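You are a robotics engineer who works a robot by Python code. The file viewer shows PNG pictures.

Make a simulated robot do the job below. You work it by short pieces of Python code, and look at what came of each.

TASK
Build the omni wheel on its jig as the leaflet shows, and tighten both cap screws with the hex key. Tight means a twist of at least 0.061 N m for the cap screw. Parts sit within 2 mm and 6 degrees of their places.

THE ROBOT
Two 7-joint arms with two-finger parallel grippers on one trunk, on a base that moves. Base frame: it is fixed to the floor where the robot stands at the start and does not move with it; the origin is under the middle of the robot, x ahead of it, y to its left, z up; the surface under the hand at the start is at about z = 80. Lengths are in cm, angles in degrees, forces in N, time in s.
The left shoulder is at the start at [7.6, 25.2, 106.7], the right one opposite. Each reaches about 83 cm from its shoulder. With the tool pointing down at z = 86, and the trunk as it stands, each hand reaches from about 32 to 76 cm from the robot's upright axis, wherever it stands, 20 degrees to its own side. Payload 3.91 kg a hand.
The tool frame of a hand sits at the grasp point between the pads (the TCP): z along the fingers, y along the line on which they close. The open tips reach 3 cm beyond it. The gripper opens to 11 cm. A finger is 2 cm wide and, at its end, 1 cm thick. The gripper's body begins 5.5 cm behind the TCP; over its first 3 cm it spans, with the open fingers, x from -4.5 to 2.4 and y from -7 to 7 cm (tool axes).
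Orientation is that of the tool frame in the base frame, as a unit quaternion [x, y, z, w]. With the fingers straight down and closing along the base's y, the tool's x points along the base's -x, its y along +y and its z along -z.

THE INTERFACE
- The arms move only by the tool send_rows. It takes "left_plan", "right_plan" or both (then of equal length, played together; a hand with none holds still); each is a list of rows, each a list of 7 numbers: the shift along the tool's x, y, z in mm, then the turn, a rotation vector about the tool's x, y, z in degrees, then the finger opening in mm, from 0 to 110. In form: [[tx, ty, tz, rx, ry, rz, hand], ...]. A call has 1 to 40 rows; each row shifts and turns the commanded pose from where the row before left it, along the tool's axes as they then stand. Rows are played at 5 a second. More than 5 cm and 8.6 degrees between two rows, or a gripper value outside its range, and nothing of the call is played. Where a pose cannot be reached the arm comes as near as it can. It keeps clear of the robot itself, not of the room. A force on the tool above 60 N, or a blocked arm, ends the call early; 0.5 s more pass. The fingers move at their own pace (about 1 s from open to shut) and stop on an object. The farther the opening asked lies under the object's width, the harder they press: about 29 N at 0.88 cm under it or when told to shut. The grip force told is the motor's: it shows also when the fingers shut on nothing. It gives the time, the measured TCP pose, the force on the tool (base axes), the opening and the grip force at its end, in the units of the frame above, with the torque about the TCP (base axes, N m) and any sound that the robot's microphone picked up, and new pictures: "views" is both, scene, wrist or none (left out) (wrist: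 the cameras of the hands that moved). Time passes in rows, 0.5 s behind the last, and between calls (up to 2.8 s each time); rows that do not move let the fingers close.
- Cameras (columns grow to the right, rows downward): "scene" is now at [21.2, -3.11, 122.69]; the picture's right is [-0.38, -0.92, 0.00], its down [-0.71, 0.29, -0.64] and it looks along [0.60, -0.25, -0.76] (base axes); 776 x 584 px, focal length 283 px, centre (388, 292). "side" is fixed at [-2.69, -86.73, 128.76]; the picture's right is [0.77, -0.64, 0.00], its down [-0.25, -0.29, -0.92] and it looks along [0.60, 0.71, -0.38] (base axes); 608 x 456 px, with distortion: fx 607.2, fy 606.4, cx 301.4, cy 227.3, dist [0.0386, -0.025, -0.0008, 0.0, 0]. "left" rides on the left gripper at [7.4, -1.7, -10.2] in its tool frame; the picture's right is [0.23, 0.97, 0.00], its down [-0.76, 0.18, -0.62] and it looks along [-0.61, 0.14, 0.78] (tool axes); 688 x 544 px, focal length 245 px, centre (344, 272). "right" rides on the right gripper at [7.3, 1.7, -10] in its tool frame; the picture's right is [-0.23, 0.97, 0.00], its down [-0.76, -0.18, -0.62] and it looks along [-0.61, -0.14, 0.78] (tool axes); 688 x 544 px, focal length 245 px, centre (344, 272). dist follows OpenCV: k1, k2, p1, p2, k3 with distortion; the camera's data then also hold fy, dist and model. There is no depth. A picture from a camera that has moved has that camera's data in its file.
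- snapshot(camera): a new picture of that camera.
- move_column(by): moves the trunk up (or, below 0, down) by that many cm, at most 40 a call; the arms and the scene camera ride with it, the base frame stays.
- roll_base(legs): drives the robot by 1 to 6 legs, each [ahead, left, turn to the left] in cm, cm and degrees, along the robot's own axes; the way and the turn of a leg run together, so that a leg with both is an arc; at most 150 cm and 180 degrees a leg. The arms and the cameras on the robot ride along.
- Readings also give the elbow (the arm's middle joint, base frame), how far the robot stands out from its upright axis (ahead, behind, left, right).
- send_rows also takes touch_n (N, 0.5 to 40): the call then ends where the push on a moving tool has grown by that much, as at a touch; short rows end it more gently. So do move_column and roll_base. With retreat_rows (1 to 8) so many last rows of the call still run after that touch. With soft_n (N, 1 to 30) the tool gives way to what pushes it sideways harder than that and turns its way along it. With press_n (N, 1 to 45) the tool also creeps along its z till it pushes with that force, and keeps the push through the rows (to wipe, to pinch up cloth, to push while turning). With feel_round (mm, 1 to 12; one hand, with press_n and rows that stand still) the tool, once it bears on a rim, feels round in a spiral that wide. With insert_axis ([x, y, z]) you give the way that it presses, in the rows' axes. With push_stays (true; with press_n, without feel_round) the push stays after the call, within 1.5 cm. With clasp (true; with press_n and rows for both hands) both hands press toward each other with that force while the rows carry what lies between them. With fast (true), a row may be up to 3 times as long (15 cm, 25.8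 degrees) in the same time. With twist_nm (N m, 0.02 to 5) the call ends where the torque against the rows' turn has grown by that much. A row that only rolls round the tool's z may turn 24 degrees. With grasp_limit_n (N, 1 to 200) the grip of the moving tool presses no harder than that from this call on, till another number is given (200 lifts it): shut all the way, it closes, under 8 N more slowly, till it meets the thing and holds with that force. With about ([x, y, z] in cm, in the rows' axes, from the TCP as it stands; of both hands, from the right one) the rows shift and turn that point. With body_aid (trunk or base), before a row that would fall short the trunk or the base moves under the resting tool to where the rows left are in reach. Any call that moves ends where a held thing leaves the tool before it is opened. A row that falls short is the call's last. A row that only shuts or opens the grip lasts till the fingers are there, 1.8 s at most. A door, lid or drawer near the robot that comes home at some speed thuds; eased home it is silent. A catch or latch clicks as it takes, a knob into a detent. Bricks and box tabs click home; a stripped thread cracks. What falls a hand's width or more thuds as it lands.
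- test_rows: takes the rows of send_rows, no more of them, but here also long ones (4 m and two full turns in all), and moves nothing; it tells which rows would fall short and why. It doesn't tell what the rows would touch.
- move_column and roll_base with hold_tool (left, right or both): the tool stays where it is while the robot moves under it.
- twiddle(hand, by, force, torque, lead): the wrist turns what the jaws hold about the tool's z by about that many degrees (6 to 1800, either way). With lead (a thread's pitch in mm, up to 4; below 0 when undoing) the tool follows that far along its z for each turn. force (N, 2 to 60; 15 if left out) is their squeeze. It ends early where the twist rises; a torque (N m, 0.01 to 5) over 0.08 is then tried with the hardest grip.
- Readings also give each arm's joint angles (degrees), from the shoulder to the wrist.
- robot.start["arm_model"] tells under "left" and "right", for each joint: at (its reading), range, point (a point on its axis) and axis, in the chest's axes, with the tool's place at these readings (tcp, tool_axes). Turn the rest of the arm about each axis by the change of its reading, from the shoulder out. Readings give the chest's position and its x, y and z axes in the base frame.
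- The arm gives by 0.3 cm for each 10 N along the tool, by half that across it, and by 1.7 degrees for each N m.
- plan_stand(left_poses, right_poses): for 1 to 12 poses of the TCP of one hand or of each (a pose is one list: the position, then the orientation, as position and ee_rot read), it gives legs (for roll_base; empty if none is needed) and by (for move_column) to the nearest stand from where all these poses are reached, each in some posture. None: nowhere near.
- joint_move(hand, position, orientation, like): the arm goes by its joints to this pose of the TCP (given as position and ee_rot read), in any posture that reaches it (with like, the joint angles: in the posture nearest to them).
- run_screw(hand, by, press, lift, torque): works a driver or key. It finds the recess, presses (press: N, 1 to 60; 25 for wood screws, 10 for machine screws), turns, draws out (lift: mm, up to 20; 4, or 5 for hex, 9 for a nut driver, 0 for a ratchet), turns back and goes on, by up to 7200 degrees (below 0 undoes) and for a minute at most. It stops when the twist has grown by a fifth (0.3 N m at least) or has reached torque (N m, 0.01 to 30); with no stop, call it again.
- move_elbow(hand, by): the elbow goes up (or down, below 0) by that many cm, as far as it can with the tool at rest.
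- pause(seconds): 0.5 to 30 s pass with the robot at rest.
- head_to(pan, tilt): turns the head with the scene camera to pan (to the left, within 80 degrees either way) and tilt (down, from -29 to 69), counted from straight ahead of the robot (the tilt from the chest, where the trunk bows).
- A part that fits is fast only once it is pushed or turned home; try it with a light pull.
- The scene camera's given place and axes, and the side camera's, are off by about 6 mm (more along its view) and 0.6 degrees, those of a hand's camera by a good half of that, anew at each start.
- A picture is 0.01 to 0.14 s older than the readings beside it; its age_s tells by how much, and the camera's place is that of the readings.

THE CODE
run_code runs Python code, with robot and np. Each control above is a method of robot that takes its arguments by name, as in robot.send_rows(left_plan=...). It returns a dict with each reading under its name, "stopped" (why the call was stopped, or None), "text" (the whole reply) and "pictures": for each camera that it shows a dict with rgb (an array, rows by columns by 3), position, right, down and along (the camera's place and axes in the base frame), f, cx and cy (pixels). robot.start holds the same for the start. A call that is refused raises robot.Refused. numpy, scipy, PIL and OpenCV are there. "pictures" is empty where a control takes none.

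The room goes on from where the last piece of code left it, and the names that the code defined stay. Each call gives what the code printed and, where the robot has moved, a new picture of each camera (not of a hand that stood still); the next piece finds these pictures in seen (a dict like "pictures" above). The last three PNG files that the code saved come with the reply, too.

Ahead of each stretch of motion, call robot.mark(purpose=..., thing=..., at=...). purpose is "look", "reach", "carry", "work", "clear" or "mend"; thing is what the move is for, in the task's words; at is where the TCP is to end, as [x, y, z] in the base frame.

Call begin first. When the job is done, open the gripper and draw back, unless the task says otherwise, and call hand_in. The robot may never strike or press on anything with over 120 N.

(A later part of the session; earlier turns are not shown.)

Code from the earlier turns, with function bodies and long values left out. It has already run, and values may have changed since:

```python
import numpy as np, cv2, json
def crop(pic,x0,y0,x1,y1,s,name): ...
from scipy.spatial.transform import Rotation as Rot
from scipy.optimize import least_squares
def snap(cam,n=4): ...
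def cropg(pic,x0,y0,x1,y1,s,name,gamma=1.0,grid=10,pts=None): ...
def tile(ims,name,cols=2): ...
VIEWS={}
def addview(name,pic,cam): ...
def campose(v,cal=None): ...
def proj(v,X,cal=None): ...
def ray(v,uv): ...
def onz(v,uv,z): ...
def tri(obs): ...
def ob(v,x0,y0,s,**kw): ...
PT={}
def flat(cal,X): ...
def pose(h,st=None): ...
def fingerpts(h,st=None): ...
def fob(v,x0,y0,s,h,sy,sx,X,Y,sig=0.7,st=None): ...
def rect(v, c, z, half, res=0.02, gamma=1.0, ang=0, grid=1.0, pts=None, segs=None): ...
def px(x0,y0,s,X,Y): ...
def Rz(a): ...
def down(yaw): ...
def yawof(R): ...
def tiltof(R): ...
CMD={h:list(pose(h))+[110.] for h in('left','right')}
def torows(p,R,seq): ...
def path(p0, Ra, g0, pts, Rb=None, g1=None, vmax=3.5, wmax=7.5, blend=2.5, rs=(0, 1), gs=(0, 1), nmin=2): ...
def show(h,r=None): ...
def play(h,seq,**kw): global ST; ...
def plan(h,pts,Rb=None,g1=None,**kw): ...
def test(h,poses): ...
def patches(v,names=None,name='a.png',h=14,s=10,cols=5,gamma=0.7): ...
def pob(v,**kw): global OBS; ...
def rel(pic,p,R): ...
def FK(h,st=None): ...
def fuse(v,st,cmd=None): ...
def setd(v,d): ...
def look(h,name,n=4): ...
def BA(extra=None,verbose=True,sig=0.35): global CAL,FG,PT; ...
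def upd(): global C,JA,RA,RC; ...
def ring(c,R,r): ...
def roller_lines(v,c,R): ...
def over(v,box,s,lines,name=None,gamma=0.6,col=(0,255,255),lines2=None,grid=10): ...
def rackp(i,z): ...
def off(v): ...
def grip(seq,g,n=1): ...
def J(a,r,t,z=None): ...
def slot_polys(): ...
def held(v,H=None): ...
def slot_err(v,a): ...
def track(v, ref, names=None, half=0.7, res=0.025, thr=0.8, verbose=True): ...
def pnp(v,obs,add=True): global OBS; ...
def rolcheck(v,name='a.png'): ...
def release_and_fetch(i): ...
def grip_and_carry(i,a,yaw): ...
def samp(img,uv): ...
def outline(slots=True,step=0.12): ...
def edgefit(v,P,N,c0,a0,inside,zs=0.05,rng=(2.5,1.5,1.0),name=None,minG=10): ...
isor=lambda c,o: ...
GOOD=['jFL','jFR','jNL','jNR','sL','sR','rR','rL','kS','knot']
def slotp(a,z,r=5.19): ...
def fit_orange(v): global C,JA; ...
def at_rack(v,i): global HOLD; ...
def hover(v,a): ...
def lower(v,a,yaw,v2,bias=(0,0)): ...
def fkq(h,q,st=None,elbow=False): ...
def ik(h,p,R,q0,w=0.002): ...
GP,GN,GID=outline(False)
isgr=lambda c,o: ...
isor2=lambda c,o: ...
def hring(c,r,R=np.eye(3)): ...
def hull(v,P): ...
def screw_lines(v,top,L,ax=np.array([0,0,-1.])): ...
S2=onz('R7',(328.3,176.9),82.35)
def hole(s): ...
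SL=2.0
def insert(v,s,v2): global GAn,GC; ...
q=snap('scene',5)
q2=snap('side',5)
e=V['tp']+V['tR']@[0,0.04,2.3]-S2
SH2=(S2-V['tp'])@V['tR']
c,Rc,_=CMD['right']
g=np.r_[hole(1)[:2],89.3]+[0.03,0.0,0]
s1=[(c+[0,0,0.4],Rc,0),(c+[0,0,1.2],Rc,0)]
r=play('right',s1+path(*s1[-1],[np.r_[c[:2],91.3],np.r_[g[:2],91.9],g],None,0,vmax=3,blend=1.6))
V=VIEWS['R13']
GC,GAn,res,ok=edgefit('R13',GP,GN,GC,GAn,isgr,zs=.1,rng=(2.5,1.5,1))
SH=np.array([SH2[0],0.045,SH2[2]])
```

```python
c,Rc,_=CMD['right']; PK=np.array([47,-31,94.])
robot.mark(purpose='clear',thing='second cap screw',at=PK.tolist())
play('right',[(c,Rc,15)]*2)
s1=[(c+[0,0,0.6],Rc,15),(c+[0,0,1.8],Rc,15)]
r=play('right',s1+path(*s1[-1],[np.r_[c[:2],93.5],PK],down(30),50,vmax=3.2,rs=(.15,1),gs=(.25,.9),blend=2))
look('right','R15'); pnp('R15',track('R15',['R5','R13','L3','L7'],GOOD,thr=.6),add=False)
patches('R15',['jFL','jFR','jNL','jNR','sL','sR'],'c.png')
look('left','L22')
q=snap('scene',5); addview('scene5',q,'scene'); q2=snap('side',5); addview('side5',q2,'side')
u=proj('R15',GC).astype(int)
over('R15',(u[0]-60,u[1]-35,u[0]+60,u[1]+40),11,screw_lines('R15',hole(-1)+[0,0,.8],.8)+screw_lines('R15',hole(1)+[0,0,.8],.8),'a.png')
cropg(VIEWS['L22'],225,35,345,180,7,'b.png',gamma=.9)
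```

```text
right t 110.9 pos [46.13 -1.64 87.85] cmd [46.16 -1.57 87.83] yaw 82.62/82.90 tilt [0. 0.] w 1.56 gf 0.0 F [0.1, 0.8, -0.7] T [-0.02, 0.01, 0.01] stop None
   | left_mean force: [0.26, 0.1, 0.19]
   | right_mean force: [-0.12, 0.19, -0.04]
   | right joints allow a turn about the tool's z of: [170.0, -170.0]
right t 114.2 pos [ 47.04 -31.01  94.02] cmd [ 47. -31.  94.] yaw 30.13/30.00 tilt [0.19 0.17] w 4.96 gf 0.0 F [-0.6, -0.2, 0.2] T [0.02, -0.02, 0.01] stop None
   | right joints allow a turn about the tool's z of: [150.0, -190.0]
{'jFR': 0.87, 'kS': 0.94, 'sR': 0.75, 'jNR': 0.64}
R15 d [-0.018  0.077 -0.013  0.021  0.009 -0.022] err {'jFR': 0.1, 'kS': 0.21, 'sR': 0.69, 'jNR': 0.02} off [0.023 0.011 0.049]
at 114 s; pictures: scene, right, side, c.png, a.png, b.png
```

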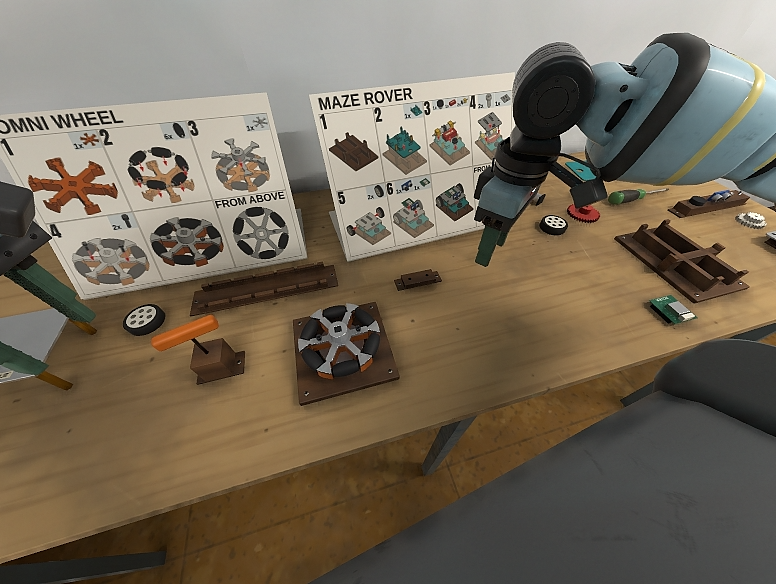

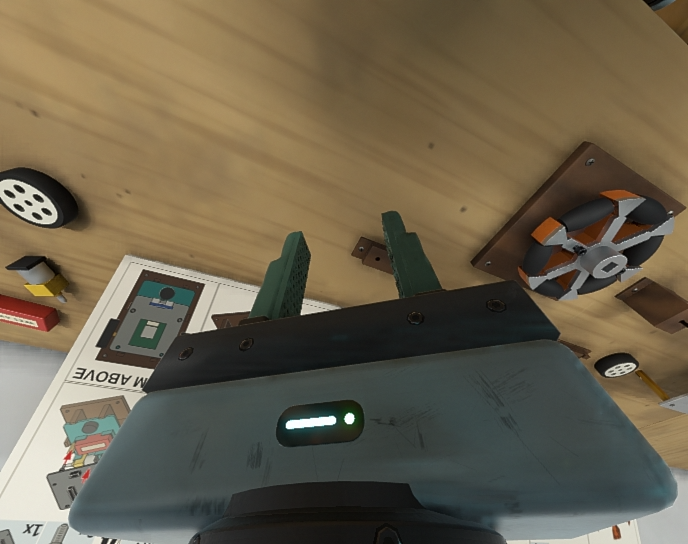

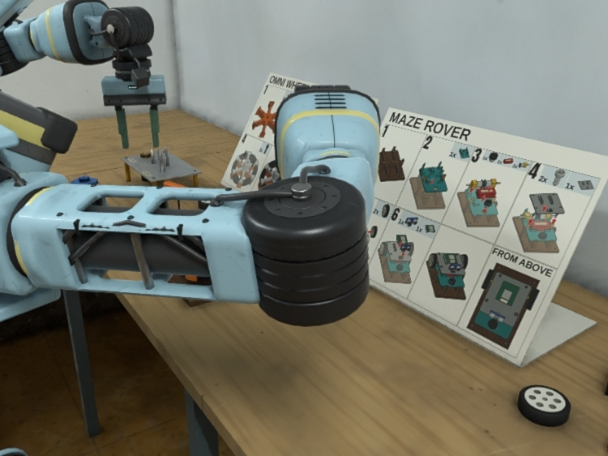

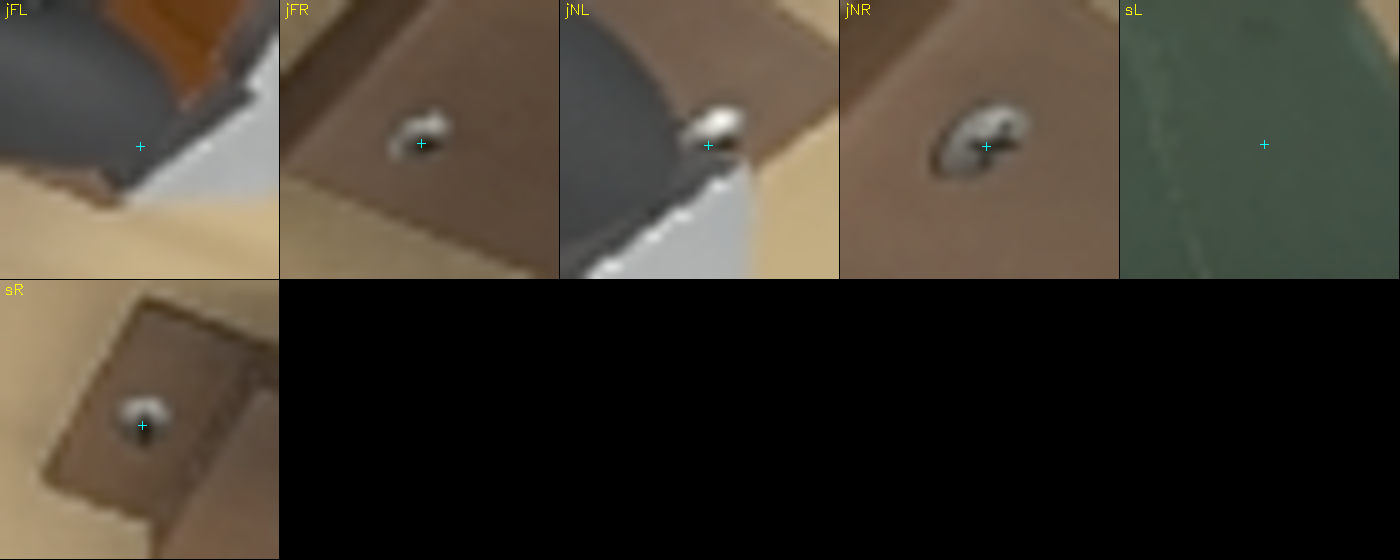

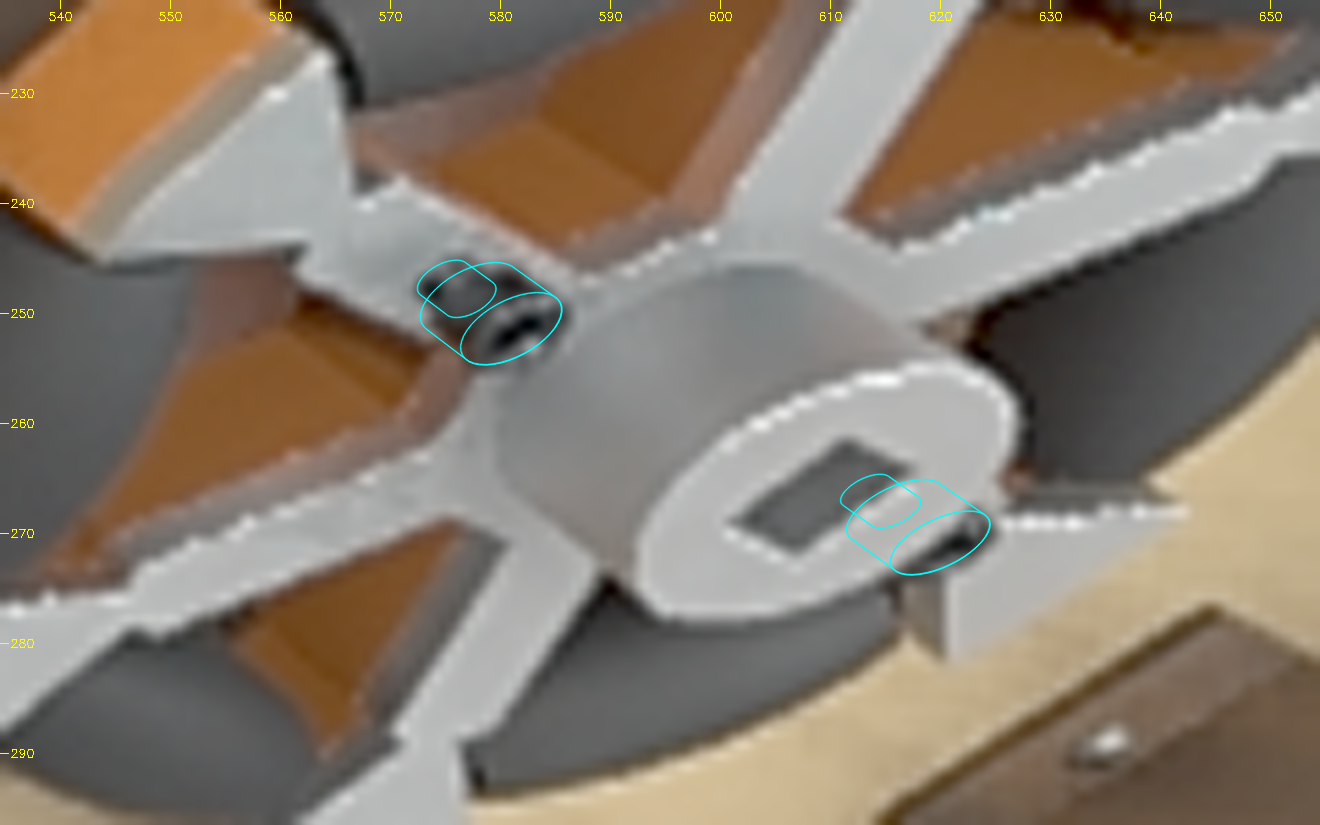

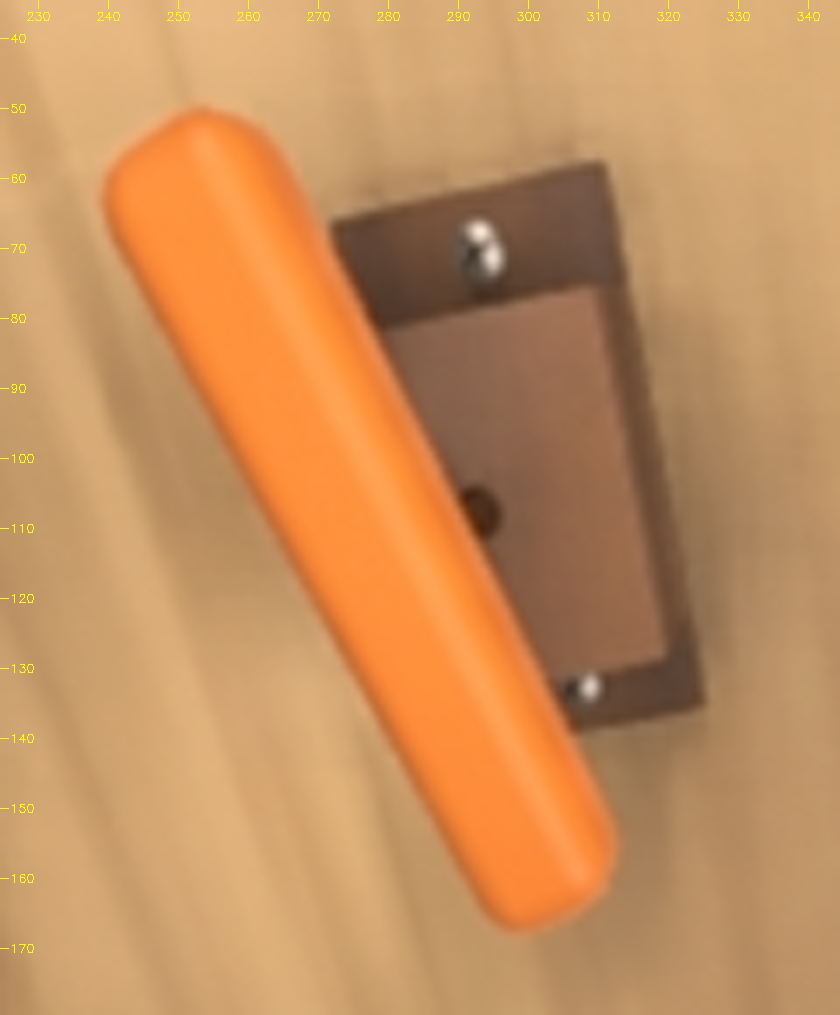

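```python
pnp('L22',{'kS':px(225,35,7,478,252),'kNR':px(225,35,7,598,286),'kNL':px(225,35,7,668,657),'kH':px(225,35,7,478,513)},add=False)
DIRS=np.stack([np.cos(np.linspace(0,2*np.pi,72,endpoint=False)),np.sin(np.linspace(0,2*np.pi,72,endpoint=False))],1)
def sil(v,c):
    u=proj(v,c); im=cv2.resize(VIEWS[v]['rgb'],None,fx=4,fy=4,interpolation=cv2.INTER_CUBIC).astype(float)
    f=im[...,0]-im[...,1]; m=(f>0.5*(f[int(u[1]*4),int(u[0]*4)]+28)).astype(np.uint8)
    n,lab=cv2.connectedComponents(m); ys,xs=np.nonzero(lab==lab[int(u[1]*4),int(u[0]*4)])
    return (np.stack([(xs+.5)/4,(ys+.5)/4],1)@DIRS.T).max(0)
SPH=Rot.random(400,random_state=1).apply([0,0,1])
def box_pts(x):
    d=x[6:9]/2-x[9]; R=Rz(x[3])@Rot.from_rotvec(np.radians([x[4],x[5],0])).as_matrix()
    return x[:3]+np.vstack([np.array([i,j,k])*d+x[9]*SPH for i in(-1,1) for j in(-1,1) for k in(-1,1)])@R.T
K0=np.array([50.15,13.95,90.3]); vs=['L22','scene0','side0','left0']; SU={v:sil(v,K0) for v in vs}
s=least_squares(lambda x:np.concatenate([(proj(v,box_pts(x))@DIRS.T).max(0)-SU[v] for v in vs]+[x[4:6]/2]),np.r_[K0,98,0,0,7.6,1.5,1.8,.4],loss='soft_l1')
KX=s.x; print(KX,s.fun.std(),PT['kH'])
tile([over(v,(int(u[0])-70,int(u[1])-70,int(u[0])+70,int(u[1])+70),4,[hull(v,box_pts(KX))]) for v in vs for u in [proj(v,K0)]],'a.png')
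```

```text
L22 d [ 0.028 -0.103 -0.028 -0.018 -0.01   0.014] err {'kS': 0.55, 'kNR': 1.13, 'kNL': 0.84, 'kH': 0.56} off [0.086 0.006 0.064]
[50.103 13.926 90.548 97.415  0.794  0.497  7.385  1.616  1.82   0.547] 0.3453392236345376 [50.093 13.91  85.036]
at 114 s; pictures: a.png
```

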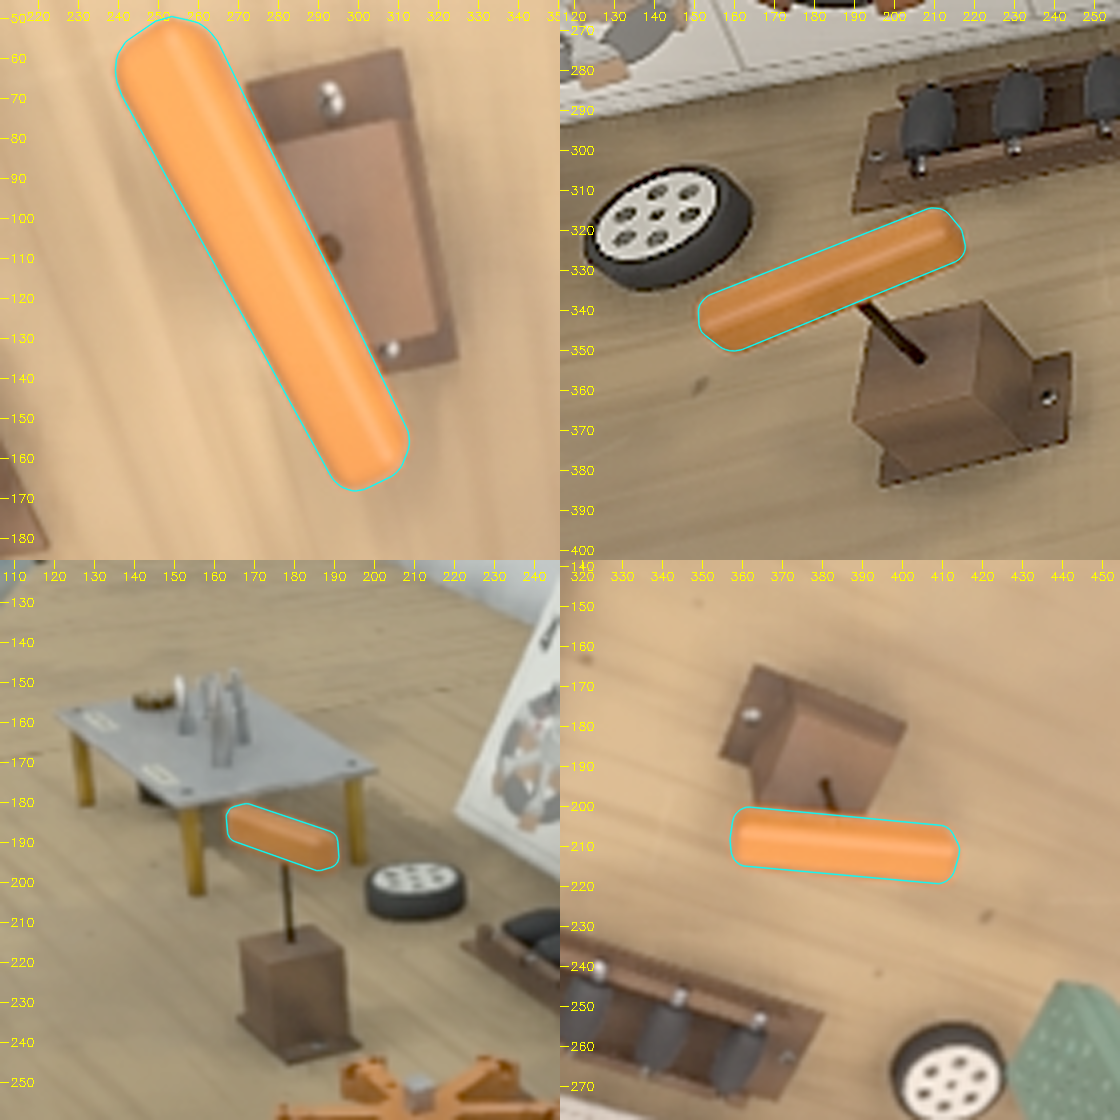

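```python
KC=KX[:3].copy(); KY=KX[3]
robot.mark(purpose='reach',thing='hex key',at=[round(KC[0],2),round(KC[1],2),90.7])
g=np.r_[KC[:2],95.2]+[0.08,0,0]
r=play('left',plan('left',[g+[0,0,2.8],g],down(KY),36,vmax=2.5,rs=(0,.8),gs=(0,.8),blend=2))
look('left','L23')
def fitkey(v,x0):
    su=sil(v,x0[:3]+(Rz(x0[3])@[-1.5,0,0]))
    f=lambda y:np.r_[y[0],y[1],x0[2],y[2],0,0,x0[6:]]
    s=least_squares(lambda y:(proj(v,box_pts(f(y)))@DIRS.T).max(0)-su,x0[[0,1,3]],loss='soft_l1'); x=f(s.x); V=VIEWS[v]
    print(x[:4],s.fun.std().round(2),'in tool',(x[:3]-V['tp'])@V['tR'],x[3]-yawof(V['tR']))
    over(v,(290,170,420,330),6,[hull(v,box_pts(x))],'a.png',gamma=.8); return x
KX2=fitkey('L23',KX); print(off('L23'),tiltof(VIEWS['L23']['tR']))
```

```text
left t 116.0 pos [50.26 14.01 95.01] cmd [50.18 13.93 95.2 ] yaw 97.54/97.42 tilt [-0.08 -0.09] w 3.68 gf 0.1 F [1.4, 0.1, -0.6] T [-0.01, 0.0, -0.04] stop None
   | left joints allow a turn about the tool's z of: [160.0, -190.0]
[50.228 13.918 90.548 97.942] 0.28 in tool [ 0.108 -0.011  4.576] 0.31549856318325453
[-0.035 -0.107  0.076] [-0.199 -0.124]
at 116 s; pictures: scene, left, side, a.png
```

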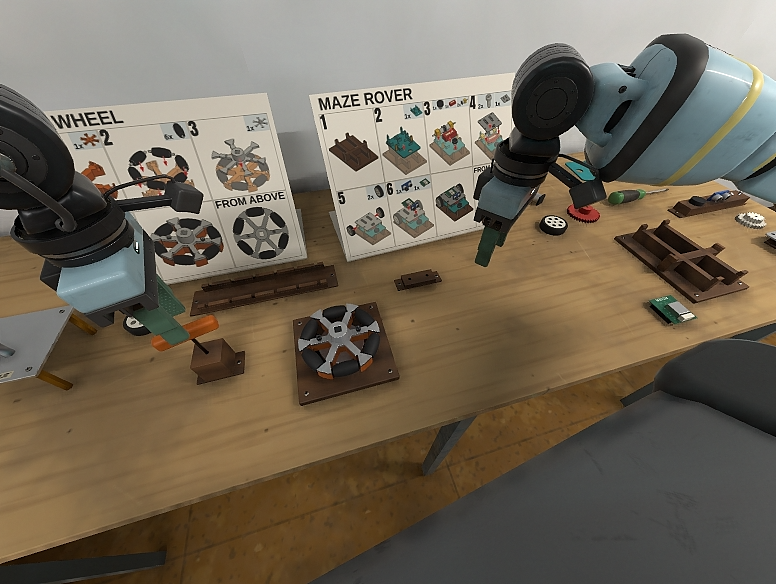

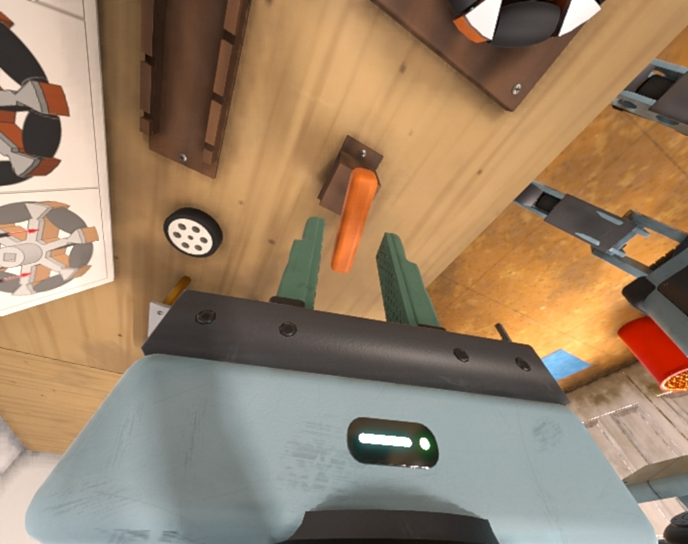

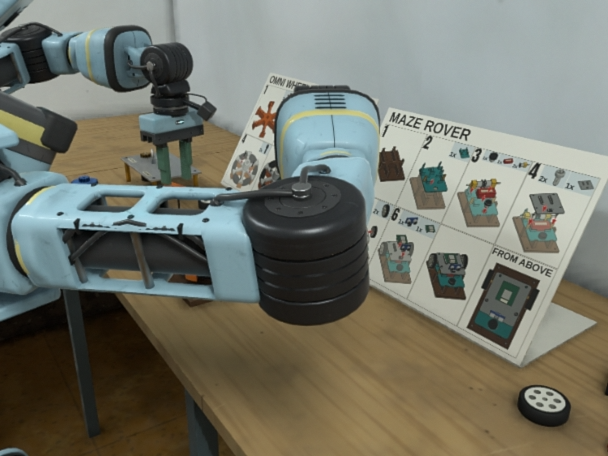

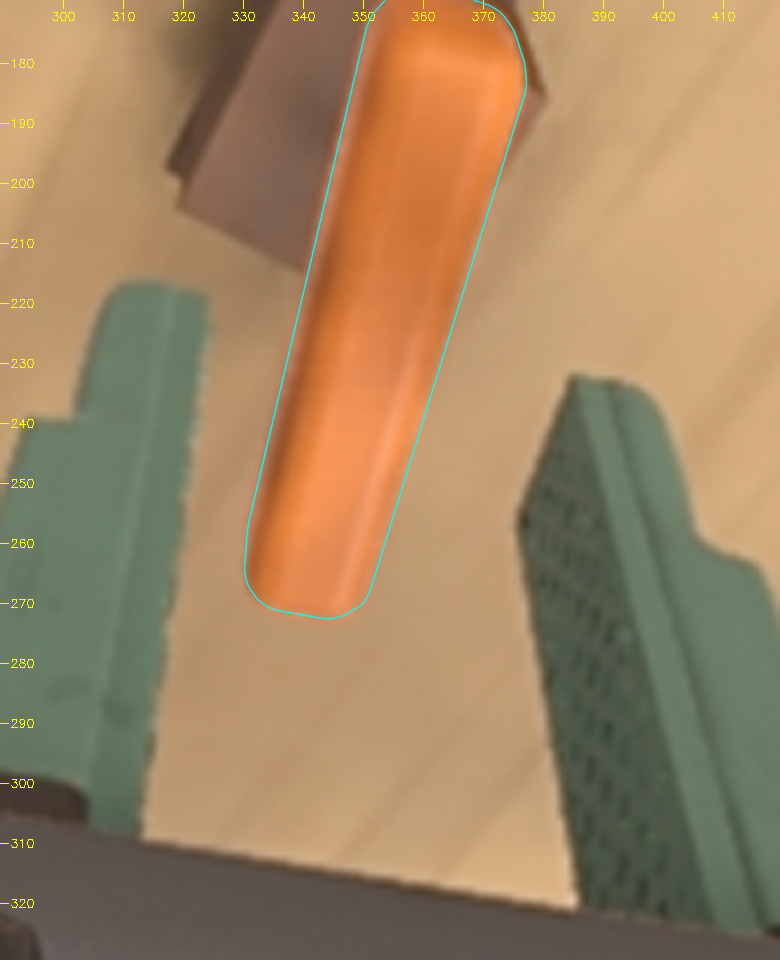

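```python
pnp('L23',track('L23',['L19','L7','L16'],GOOD,thr=.6),add=False); patches('L23',['kS','jNL','rL','rNL','knot','kFR','kNR'],'c.png')
vs=['L22','scene0','side0','left0','L23']; SU['L23']=sil('L23',K0)
s=least_squares(lambda x:np.concatenate([(proj(v,box_pts(x))@DIRS.T).max(0)-SU[v] for v in vs]+[x[4:6]/.5]),KX,loss='soft_l1'); KX=s.x; print(KX,s.fun.std())
KX2=fitkey('L23',KX); V=VIEWS['L23']; print((PT['kH']-V['tp'])@V['tR'],off('L23'),tiltof(V['tR']))
```

```text
{'kS': 0.86, 'jNL': 0.74, 'rL': 0.8}
L23 d [-0.118 -0.056 -0.008 -0.025  0.047 -0.03 ] err {'kS': 0.62, 'jNL': 0.03, 'rL': 0.24} off [ 0.083 -0.051  0.084]
[50.105 13.911 90.522 97.738 -0.067 -0.034  7.382  1.594  1.765  0.506] 0.4077161661210921
[50.102 13.871 90.522 97.913] 0.26 in tool [ 0.096 -0.008  4.594] 0.31679925187452795
[ 0.045 -0.03  10.08 ] [ 0.083 -0.051  0.084] [-0.245 -0.149]
at 116 s; pictures: c.png, a.png
```

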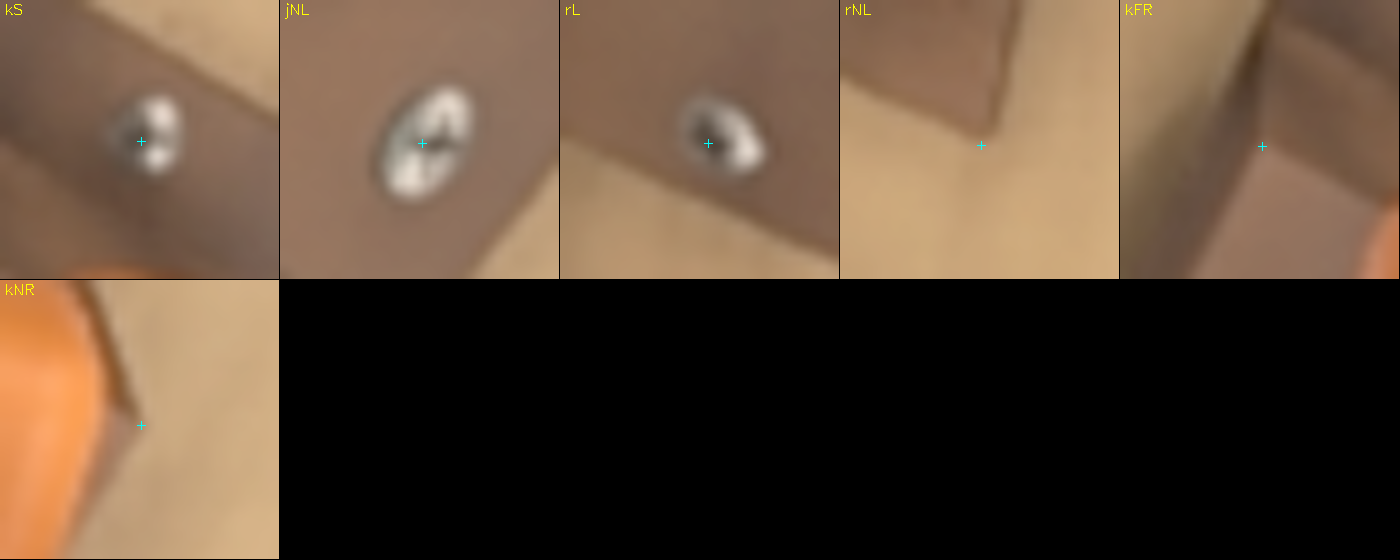

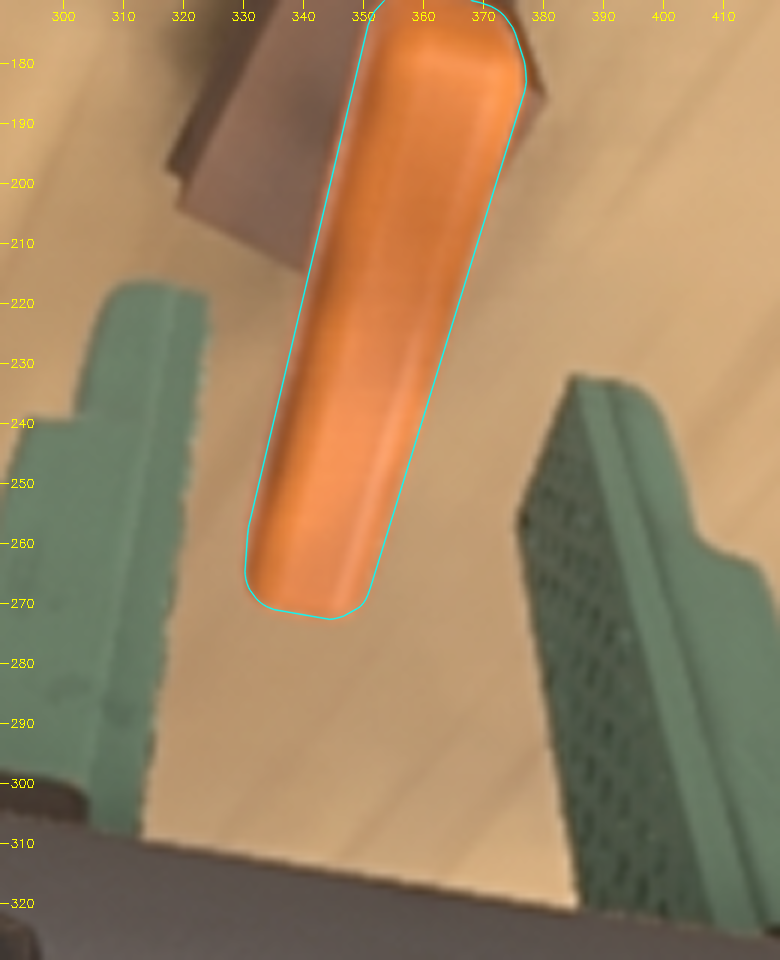

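```python
g=np.r_[50.10,13.89,90.6]+off('L23')*[1,1,0]
r=play('left',plan('left',[g+[0,0,2.5],g],down(97.6),26,vmax=1.5),touch_n=6)
assert not r['stopped']
r=play('left',[(CMD['left'][0],CMD['left'][1],0)]*2,grasp_limit_n=200)
KEYCMD=[np.copy(c) for c in CMD['left']]
look('left','L24'); pnp('L24',track('L24',['L19','L7','L16'],GOOD,thr=.6),add=False); V=VIEWS['L24']
print((KX[:3]-V['tp'])@V['tR'],(PT['kH']-V['tp'])@V['tR'],off('L24'),tiltof(V['tR']))
over('L24',(290,140,420,320),6,[hull('L24',box_pts(KX)),proj('L24',np.array([held('L24',[0,0,z]) for z in(1,10)]))],'a.png',gamma=.8)
```

```text
left t 118.3 pos [50.1  14.05 90.54] cmd [50.18 13.84 90.6 ] yaw 97.54/97.60 tilt [-0.24 -0.1 ] w 2.62 gf 0.3 F [-0.4, 0.0, -0.6] T [0.04, 0.01, 0.01] stop None
   | left joints allow a turn about the tool's z of: [160.0, -200.0]
left t 119.0 pos [50.09 14.02 90.53] cmd [50.18 13.84 90.6 ] yaw 97.62/97.60 tilt [-0.18  0.31] w 1.52 gf 29.1 F [-0.7, -0.4, 0.5] T [-0.03, 0.02, 0.01] stop None
   | left_mean force: [-0.49, -0.29, 0.04]
   | right_mean force: [0.02, 0.17, -0.18]
   | left joints allow a turn about the tool's z of: [160.0, -200.0]
{'kS': 0.88, 'jNL': 0.75, 'rL': 0.84}
L24 d [-0.068 -0.135  0.035 -0.039  0.025 -0.061] err {'kS': 0.4, 'jNL': 0.19, 'rL': 0.31} off [0.097 0.026 0.033]
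[-0.094 -0.031  0.045] [-0.068 -0.036  5.531] [0.097 0.026 0.033] [-0.203  0.258]
at 119 s; pictures: scene, left, side, a.png
```

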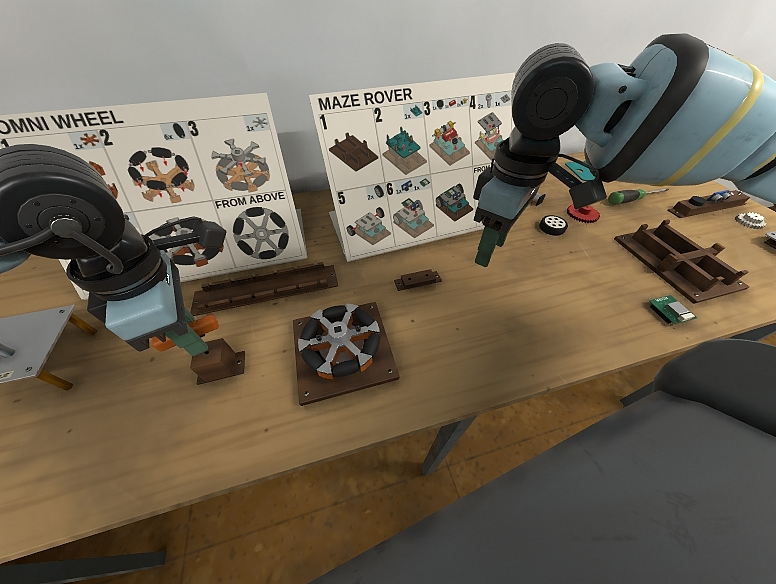

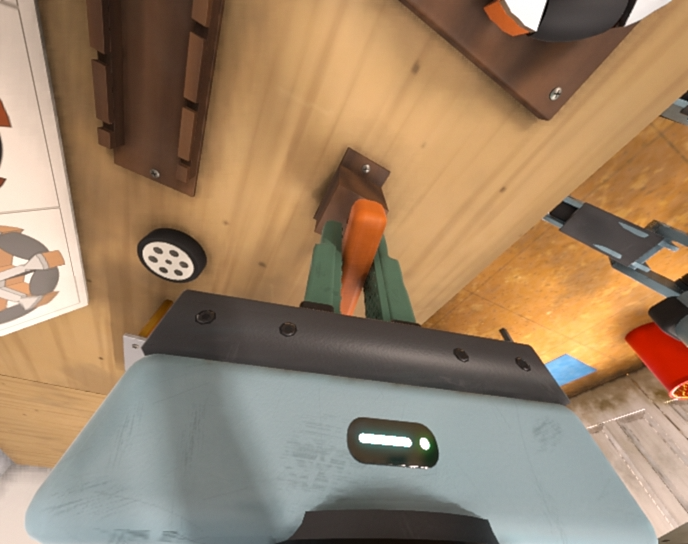

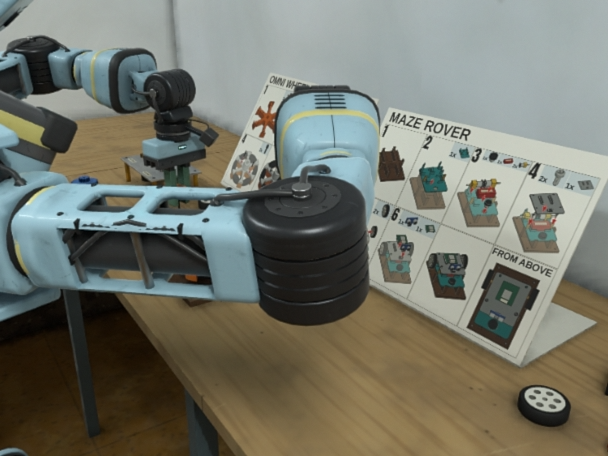

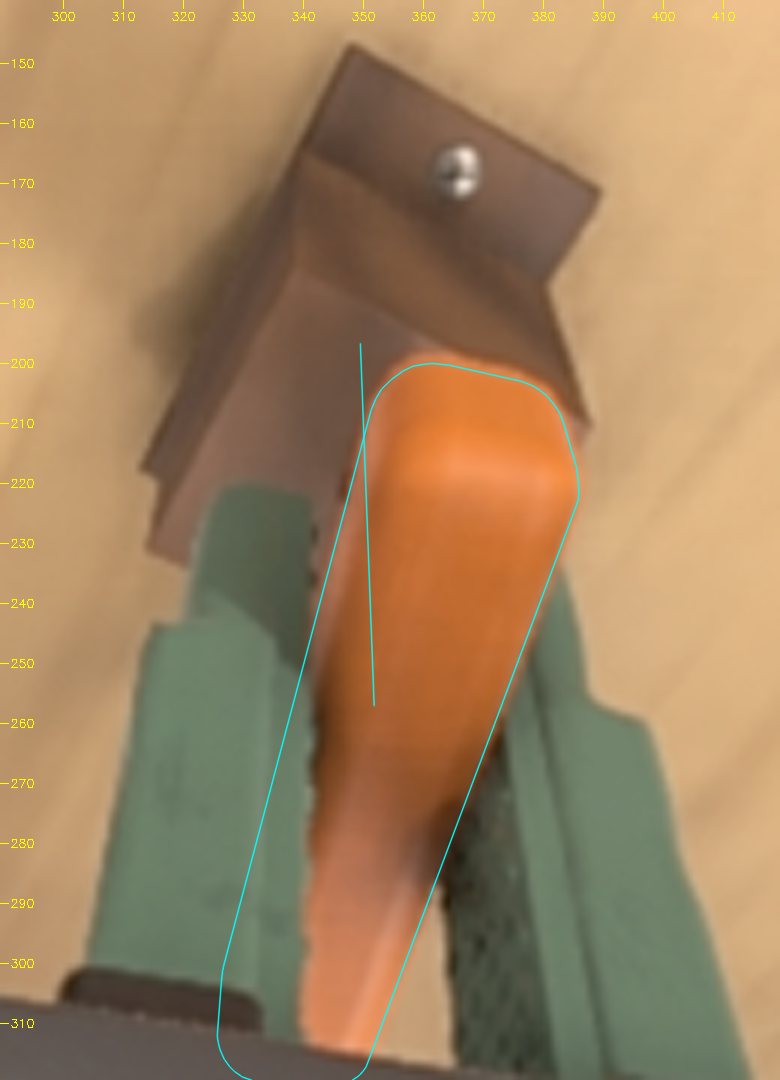

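```python
c,Rc,_=CMD['left']; g=np.r_[hole(-1)[:2],96.6]+[0.08,-0.05,0]
robot.mark(purpose='carry',thing='hex key',at=[round(g[0],2),round(g[1],2),96.0])
s1=[(c+[0,0,z],Rc,0) for z in(0.5,1.6,3.0,4.5)]
r=play('left',s1+path(*s1[-1],[np.r_[c[:2],98.6],np.r_[g[:2],98.6],g],None,0,vmax=3,blend=1.6))
def keylook(n,s):
    l,rr,sc='L%d'%n,'RK%d'%n,'SK%d'%n
    look('left',l); pnp(l,track(l,['L10','L13','L3'],GOOD,thr=.7),add=False)
    look('right',rr); pnp(rr,track(rr,['R5','R13','L3','L7'],GOOD,thr=.6),add=False)
    addview(sc,snap('scene',5),'scene')
    ims=[]
    for v in(l,rr,sc):
        u=proj(v,hole(s)+[0,0,1.6]).astype(int)
        ims.append(over(v,(u[0]-22,u[1]-22,u[0]+22,u[1]+22),11,[proj(v,hring(hole(s)+[0,0,.85],.38))],lines2=[proj(v,hring(held(l,KT),.17))],gamma=.7)); print(v,'origin',u-22)
    tile(ims,'a.png',3); print('tip',held(l,KT)-hole(s),tiltof(VIEWS[l]['tR']))
KT=np.array([-0.03,-0.03,10.0])
keylook(25,-1)
```

```text
left t 122.4 pos [45.51 -7.53 96.59] cmd [45.45 -7.63 96.6 ] yaw 97.70/97.60 tilt [-0.01  0.16] w 1.52 gf 29.2 F [0.6, 0.0, 0.0] T [0.06, -0.02, 0.0] stop None
   | left joints allow a turn about the tool's z of: [170.0, -190.0]
{'jFR': 0.96, 'jNR': 0.89, 'kS': 0.93, 'rR': 0.91, 'knot': 0.97}
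L25 d [-0.009 -0.05   0.001 -0.015  0.008 -0.009] err {'jFR': 0.2, 'jNR': 0.13, 'kS': 0.22, 'rR': 0.37, 'knot': 0.33} off [ 0.031 -0.029  0.06 ]
{'jFR': 0.84, 'sR': 0.71}
RK25 d [-0.042  0.049 -0.015  0.017  0.02   0.012] err {'jFR': 0.06, 'sR': 0.52} off [ 0.066 -0.072  0.009]
L25 origin [328 173]
RK25 origin [564 235]
SK25 origin [336 303]
tip [0.071 0.039 2.097] [-0.021  0.15 ]
at 122 s; pictures: scene, left, side, a.png
```

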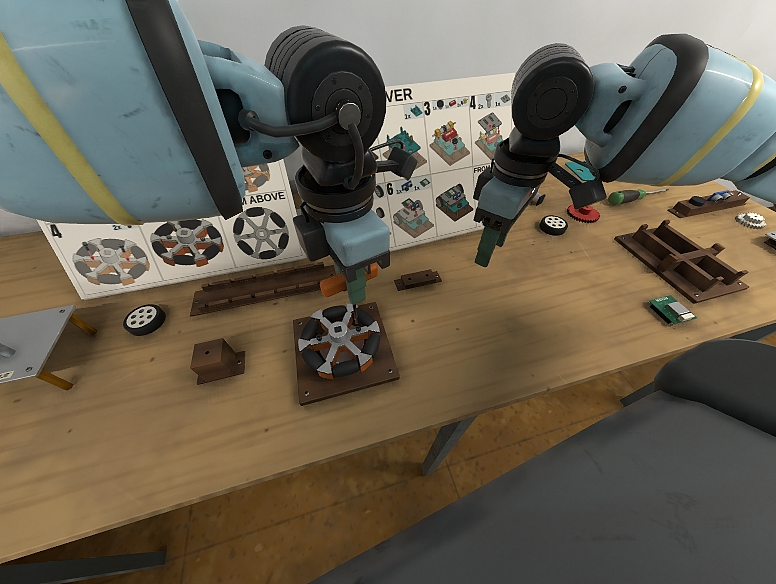

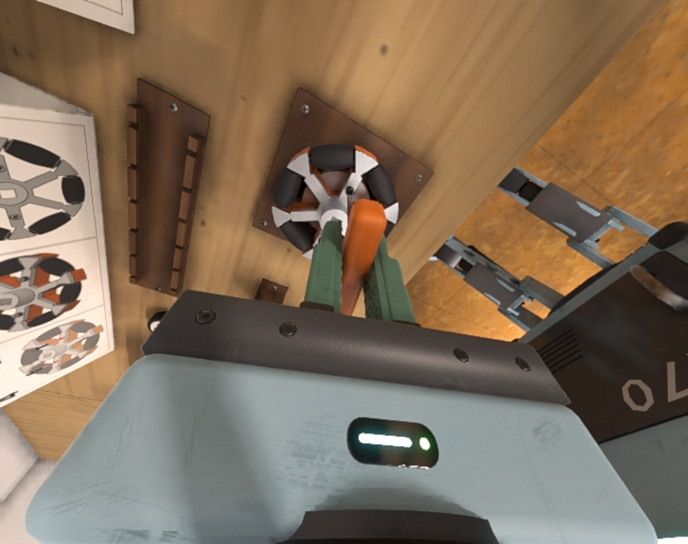

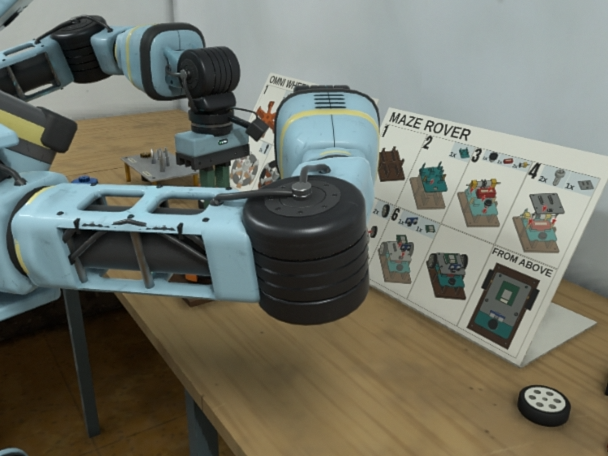

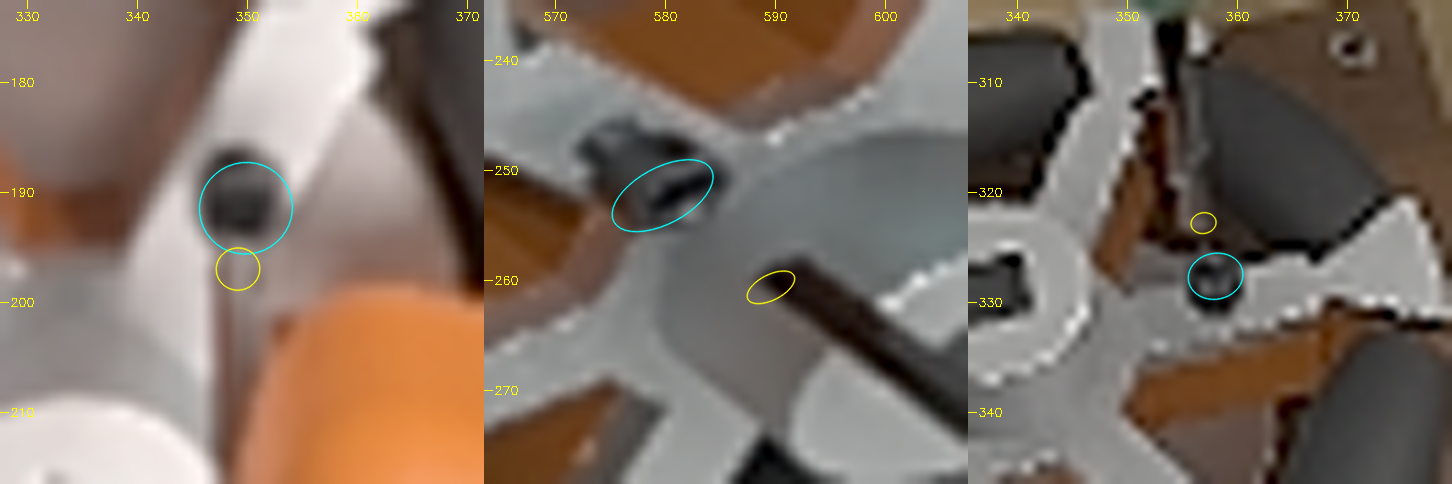

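```python
c=CMD['left'][0]+[-0.05,-0.03,-0.68]
r=play('left',plan('left',[c],vmax=0.6))
robot.mark(purpose='work',thing='first cap screw',at=(c-[0,0,1.1]).round(2).tolist())
SCMD=[np.copy(x) for x in CMD['left']]
r=robot.run_screw(hand='left',by=2700,press=10,lift=5,torque=0.1); ST=r
print(r['text'])
CMD['left']=list(pose('left'))+[0]; show('left')
keylook(26,-1)
```

```text
left t 123.3 pos [45.36 -7.6  95.86] cmd [45.4  -7.66 95.92] yaw 97.70/97.60 tilt [-0.01  0.16] w 1.52 gf 29.9 F [-0.8, -0.2, 0.2] T [0.01, -0.01, -0.02] stop None
   | left joints allow a turn about the tool's z of: [170.0, -180.0]
t: 183.6
left_position: [45.23, -7.55, 95.72]
left_ee_rot: [0.275, 0.962, 0.001, -0.003]
left_force: [-0.7, 0.2, 0.4]
left_ft_torque: [0.0, 0.03, -0.02]
left_grip_width: 1.52
left_gripper_force: 29.5
left_joint angles: [127.4, 0.6, -82.8, 86.5, -84.5, 97.8, -125.2]
left_elbow: [40.61, 22.62, 110.56]
right_position: [46.92, -30.95, 94.05]
right_ee_rot: [-0.261, 0.965, 0.001, 0.002]
right_force: [-0.4, -0.6, 0.3]
right_ft_torque: [0.01, 0.0, -0.02]
right_grip_width: 4.96
right_gripper_force: 0.2
right_joint angles: [126.4, 61.8, -84.6, 113.3, 95.7, -97.5, 21.7]
right_elbow: [25.75, -53.26, 108.61]
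trunk travel left (down, up): [-33.1, 18.3]
robot x, y, heading: [-0.03, 0.1, 0.0]
stands out: [52.2, 31.0, 30.8, 60.1]
chest position: [5.81, 0.06, 107.77]
chest axes: [[0.8491, 0.0, -0.5283], [0.0, 1.0, 0.0], [0.5283, 0.0, 0.8491]]
head pan, tilt: [-22.6, 49.9]
turned: 806.0
left t 183.6 pos [45.23 -7.55 95.72] cmd [45.23 -7.55 95.72] yaw -31.91/-31.91 tilt [-0.3  0.2] w 1.52 gf 29.5 F [-0.7, 0.2, 0.4] T [0.0, 0.03, -0.02] stop None
   | turned: 806.0
{'jNR': 0.82, 'kS': 0.92, 'sR': 0.88, 'knot': 0.98, 'jNL': 0.84}
L26 d [ 0.089 -0.039  0.015 -0.011 -0.025 -0.031] err {'jNR': 0.69, 'kS': 0.46, 'sR': 0.29, 'knot': 0.16, 'jNL': 0.44} off [-0.138 -0.009  0.063]
{'jFR': 0.87, 'sR': 0.73}
RK26 d [ 0.018  0.03  -0.006  0.014 -0.004 -0.023] err {'jFR': 0.45, 'sR': 0.55} off [ 0.043 -0.048  0.067]
L26 origin [327 177]
RK26 origin [565 235]
SK26 origin [336 303]
tip [-0.054  0.043  1.213] [-0.339  0.272]
at 184 s; pictures: scene, left, side, a.png
```

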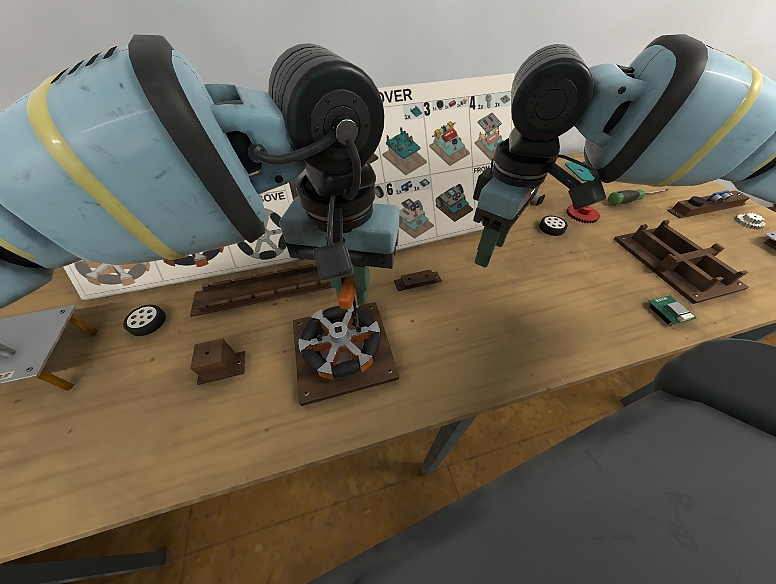

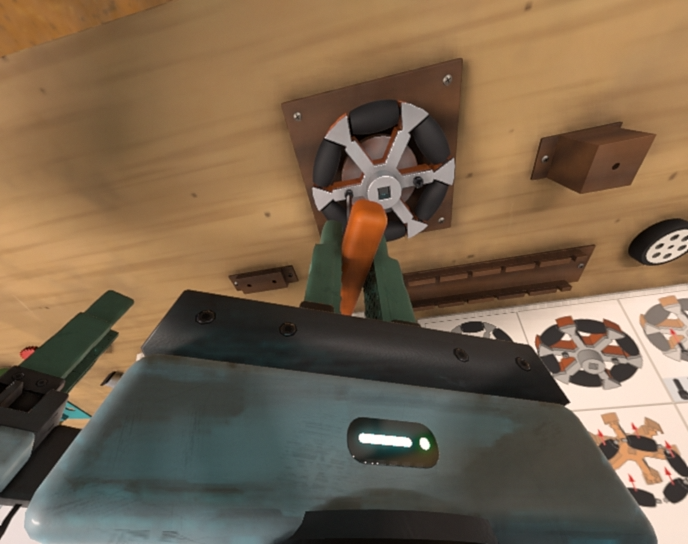

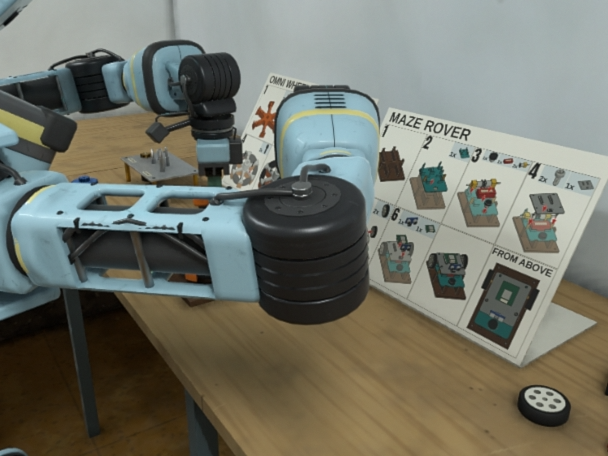

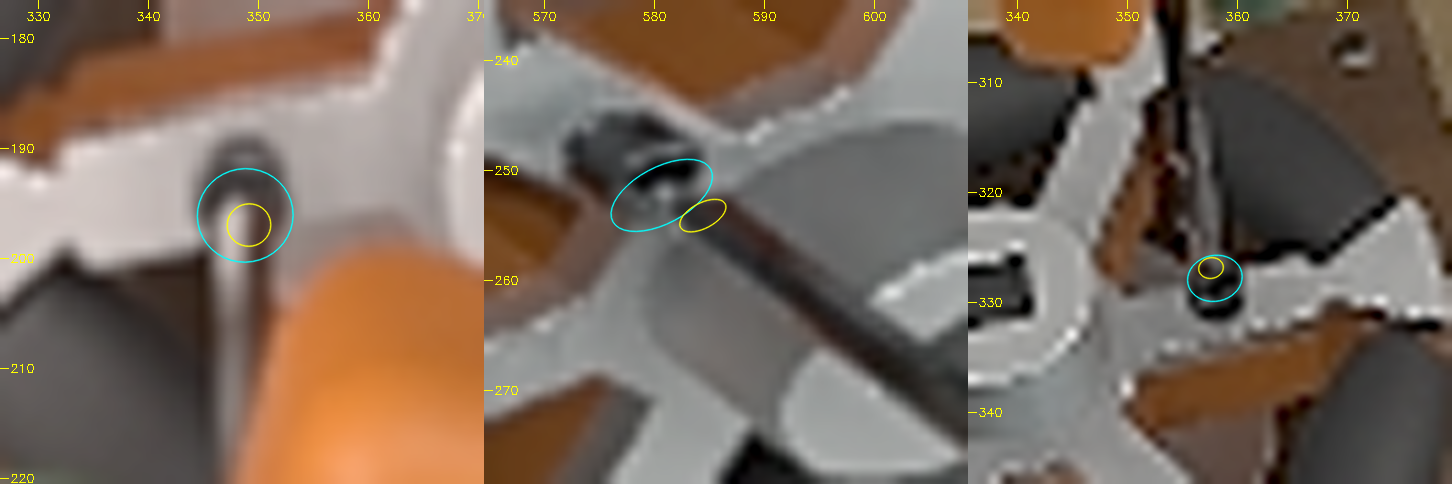

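```python
def screw(n,s,torque=0.1,by=2000):
    global ST
    r=robot.run_screw(hand='left',by=by,press=10,lift=5,torque=torque); ST=r
    CMD['left']=list(pose('left'))+[0]; show('left'); keylook(n,s); return r
r=screw(27,-1)
```

```text
left t 229.2 pos [45.33 -7.53 95.4 ] cmd [45.33 -7.53 95.4 ] yaw -15.87/-15.87 tilt [-0.52  0.42] w 1.52 gf 29.1 F [-0.8, -0.7, -0.8] T [0.03, -0.01, -0.02] stop None
   | turned: 970.0
{'jFR': 0.84, 'jNR': 0.84, 'kS': 0.93, 'sR': 0.92, 'knot': 0.97, 'jNL': 0.85}
L27 d [ 0.072  0.027  0.027  0.018 -0.032 -0.001] err {'jFR': 0.27, 'jNR': 0.45, 'kS': 0.29, 'sR': 0.41, 'knot': 0.59, 'jNL': 0.18} off [-0.095  0.038 -0.047]
{'jFR': 0.89, 'kS': 0.79, 'sR': 0.74}
RK27 d [ 0.026  0.053 -0.034 -0.    -0.004 -0.097] err {'jFR': 0.21, 'kS': 0.46, 'sR': 1.07} off [ 0.048 -0.027  0.061]
L27 origin [327 178]
RK27 origin [565 235]
SK27 origin [335 304]
tip [-0.019  0.046  1.003] [-0.523  0.416]
at 230 s; pictures: scene, left, side, a.png
```

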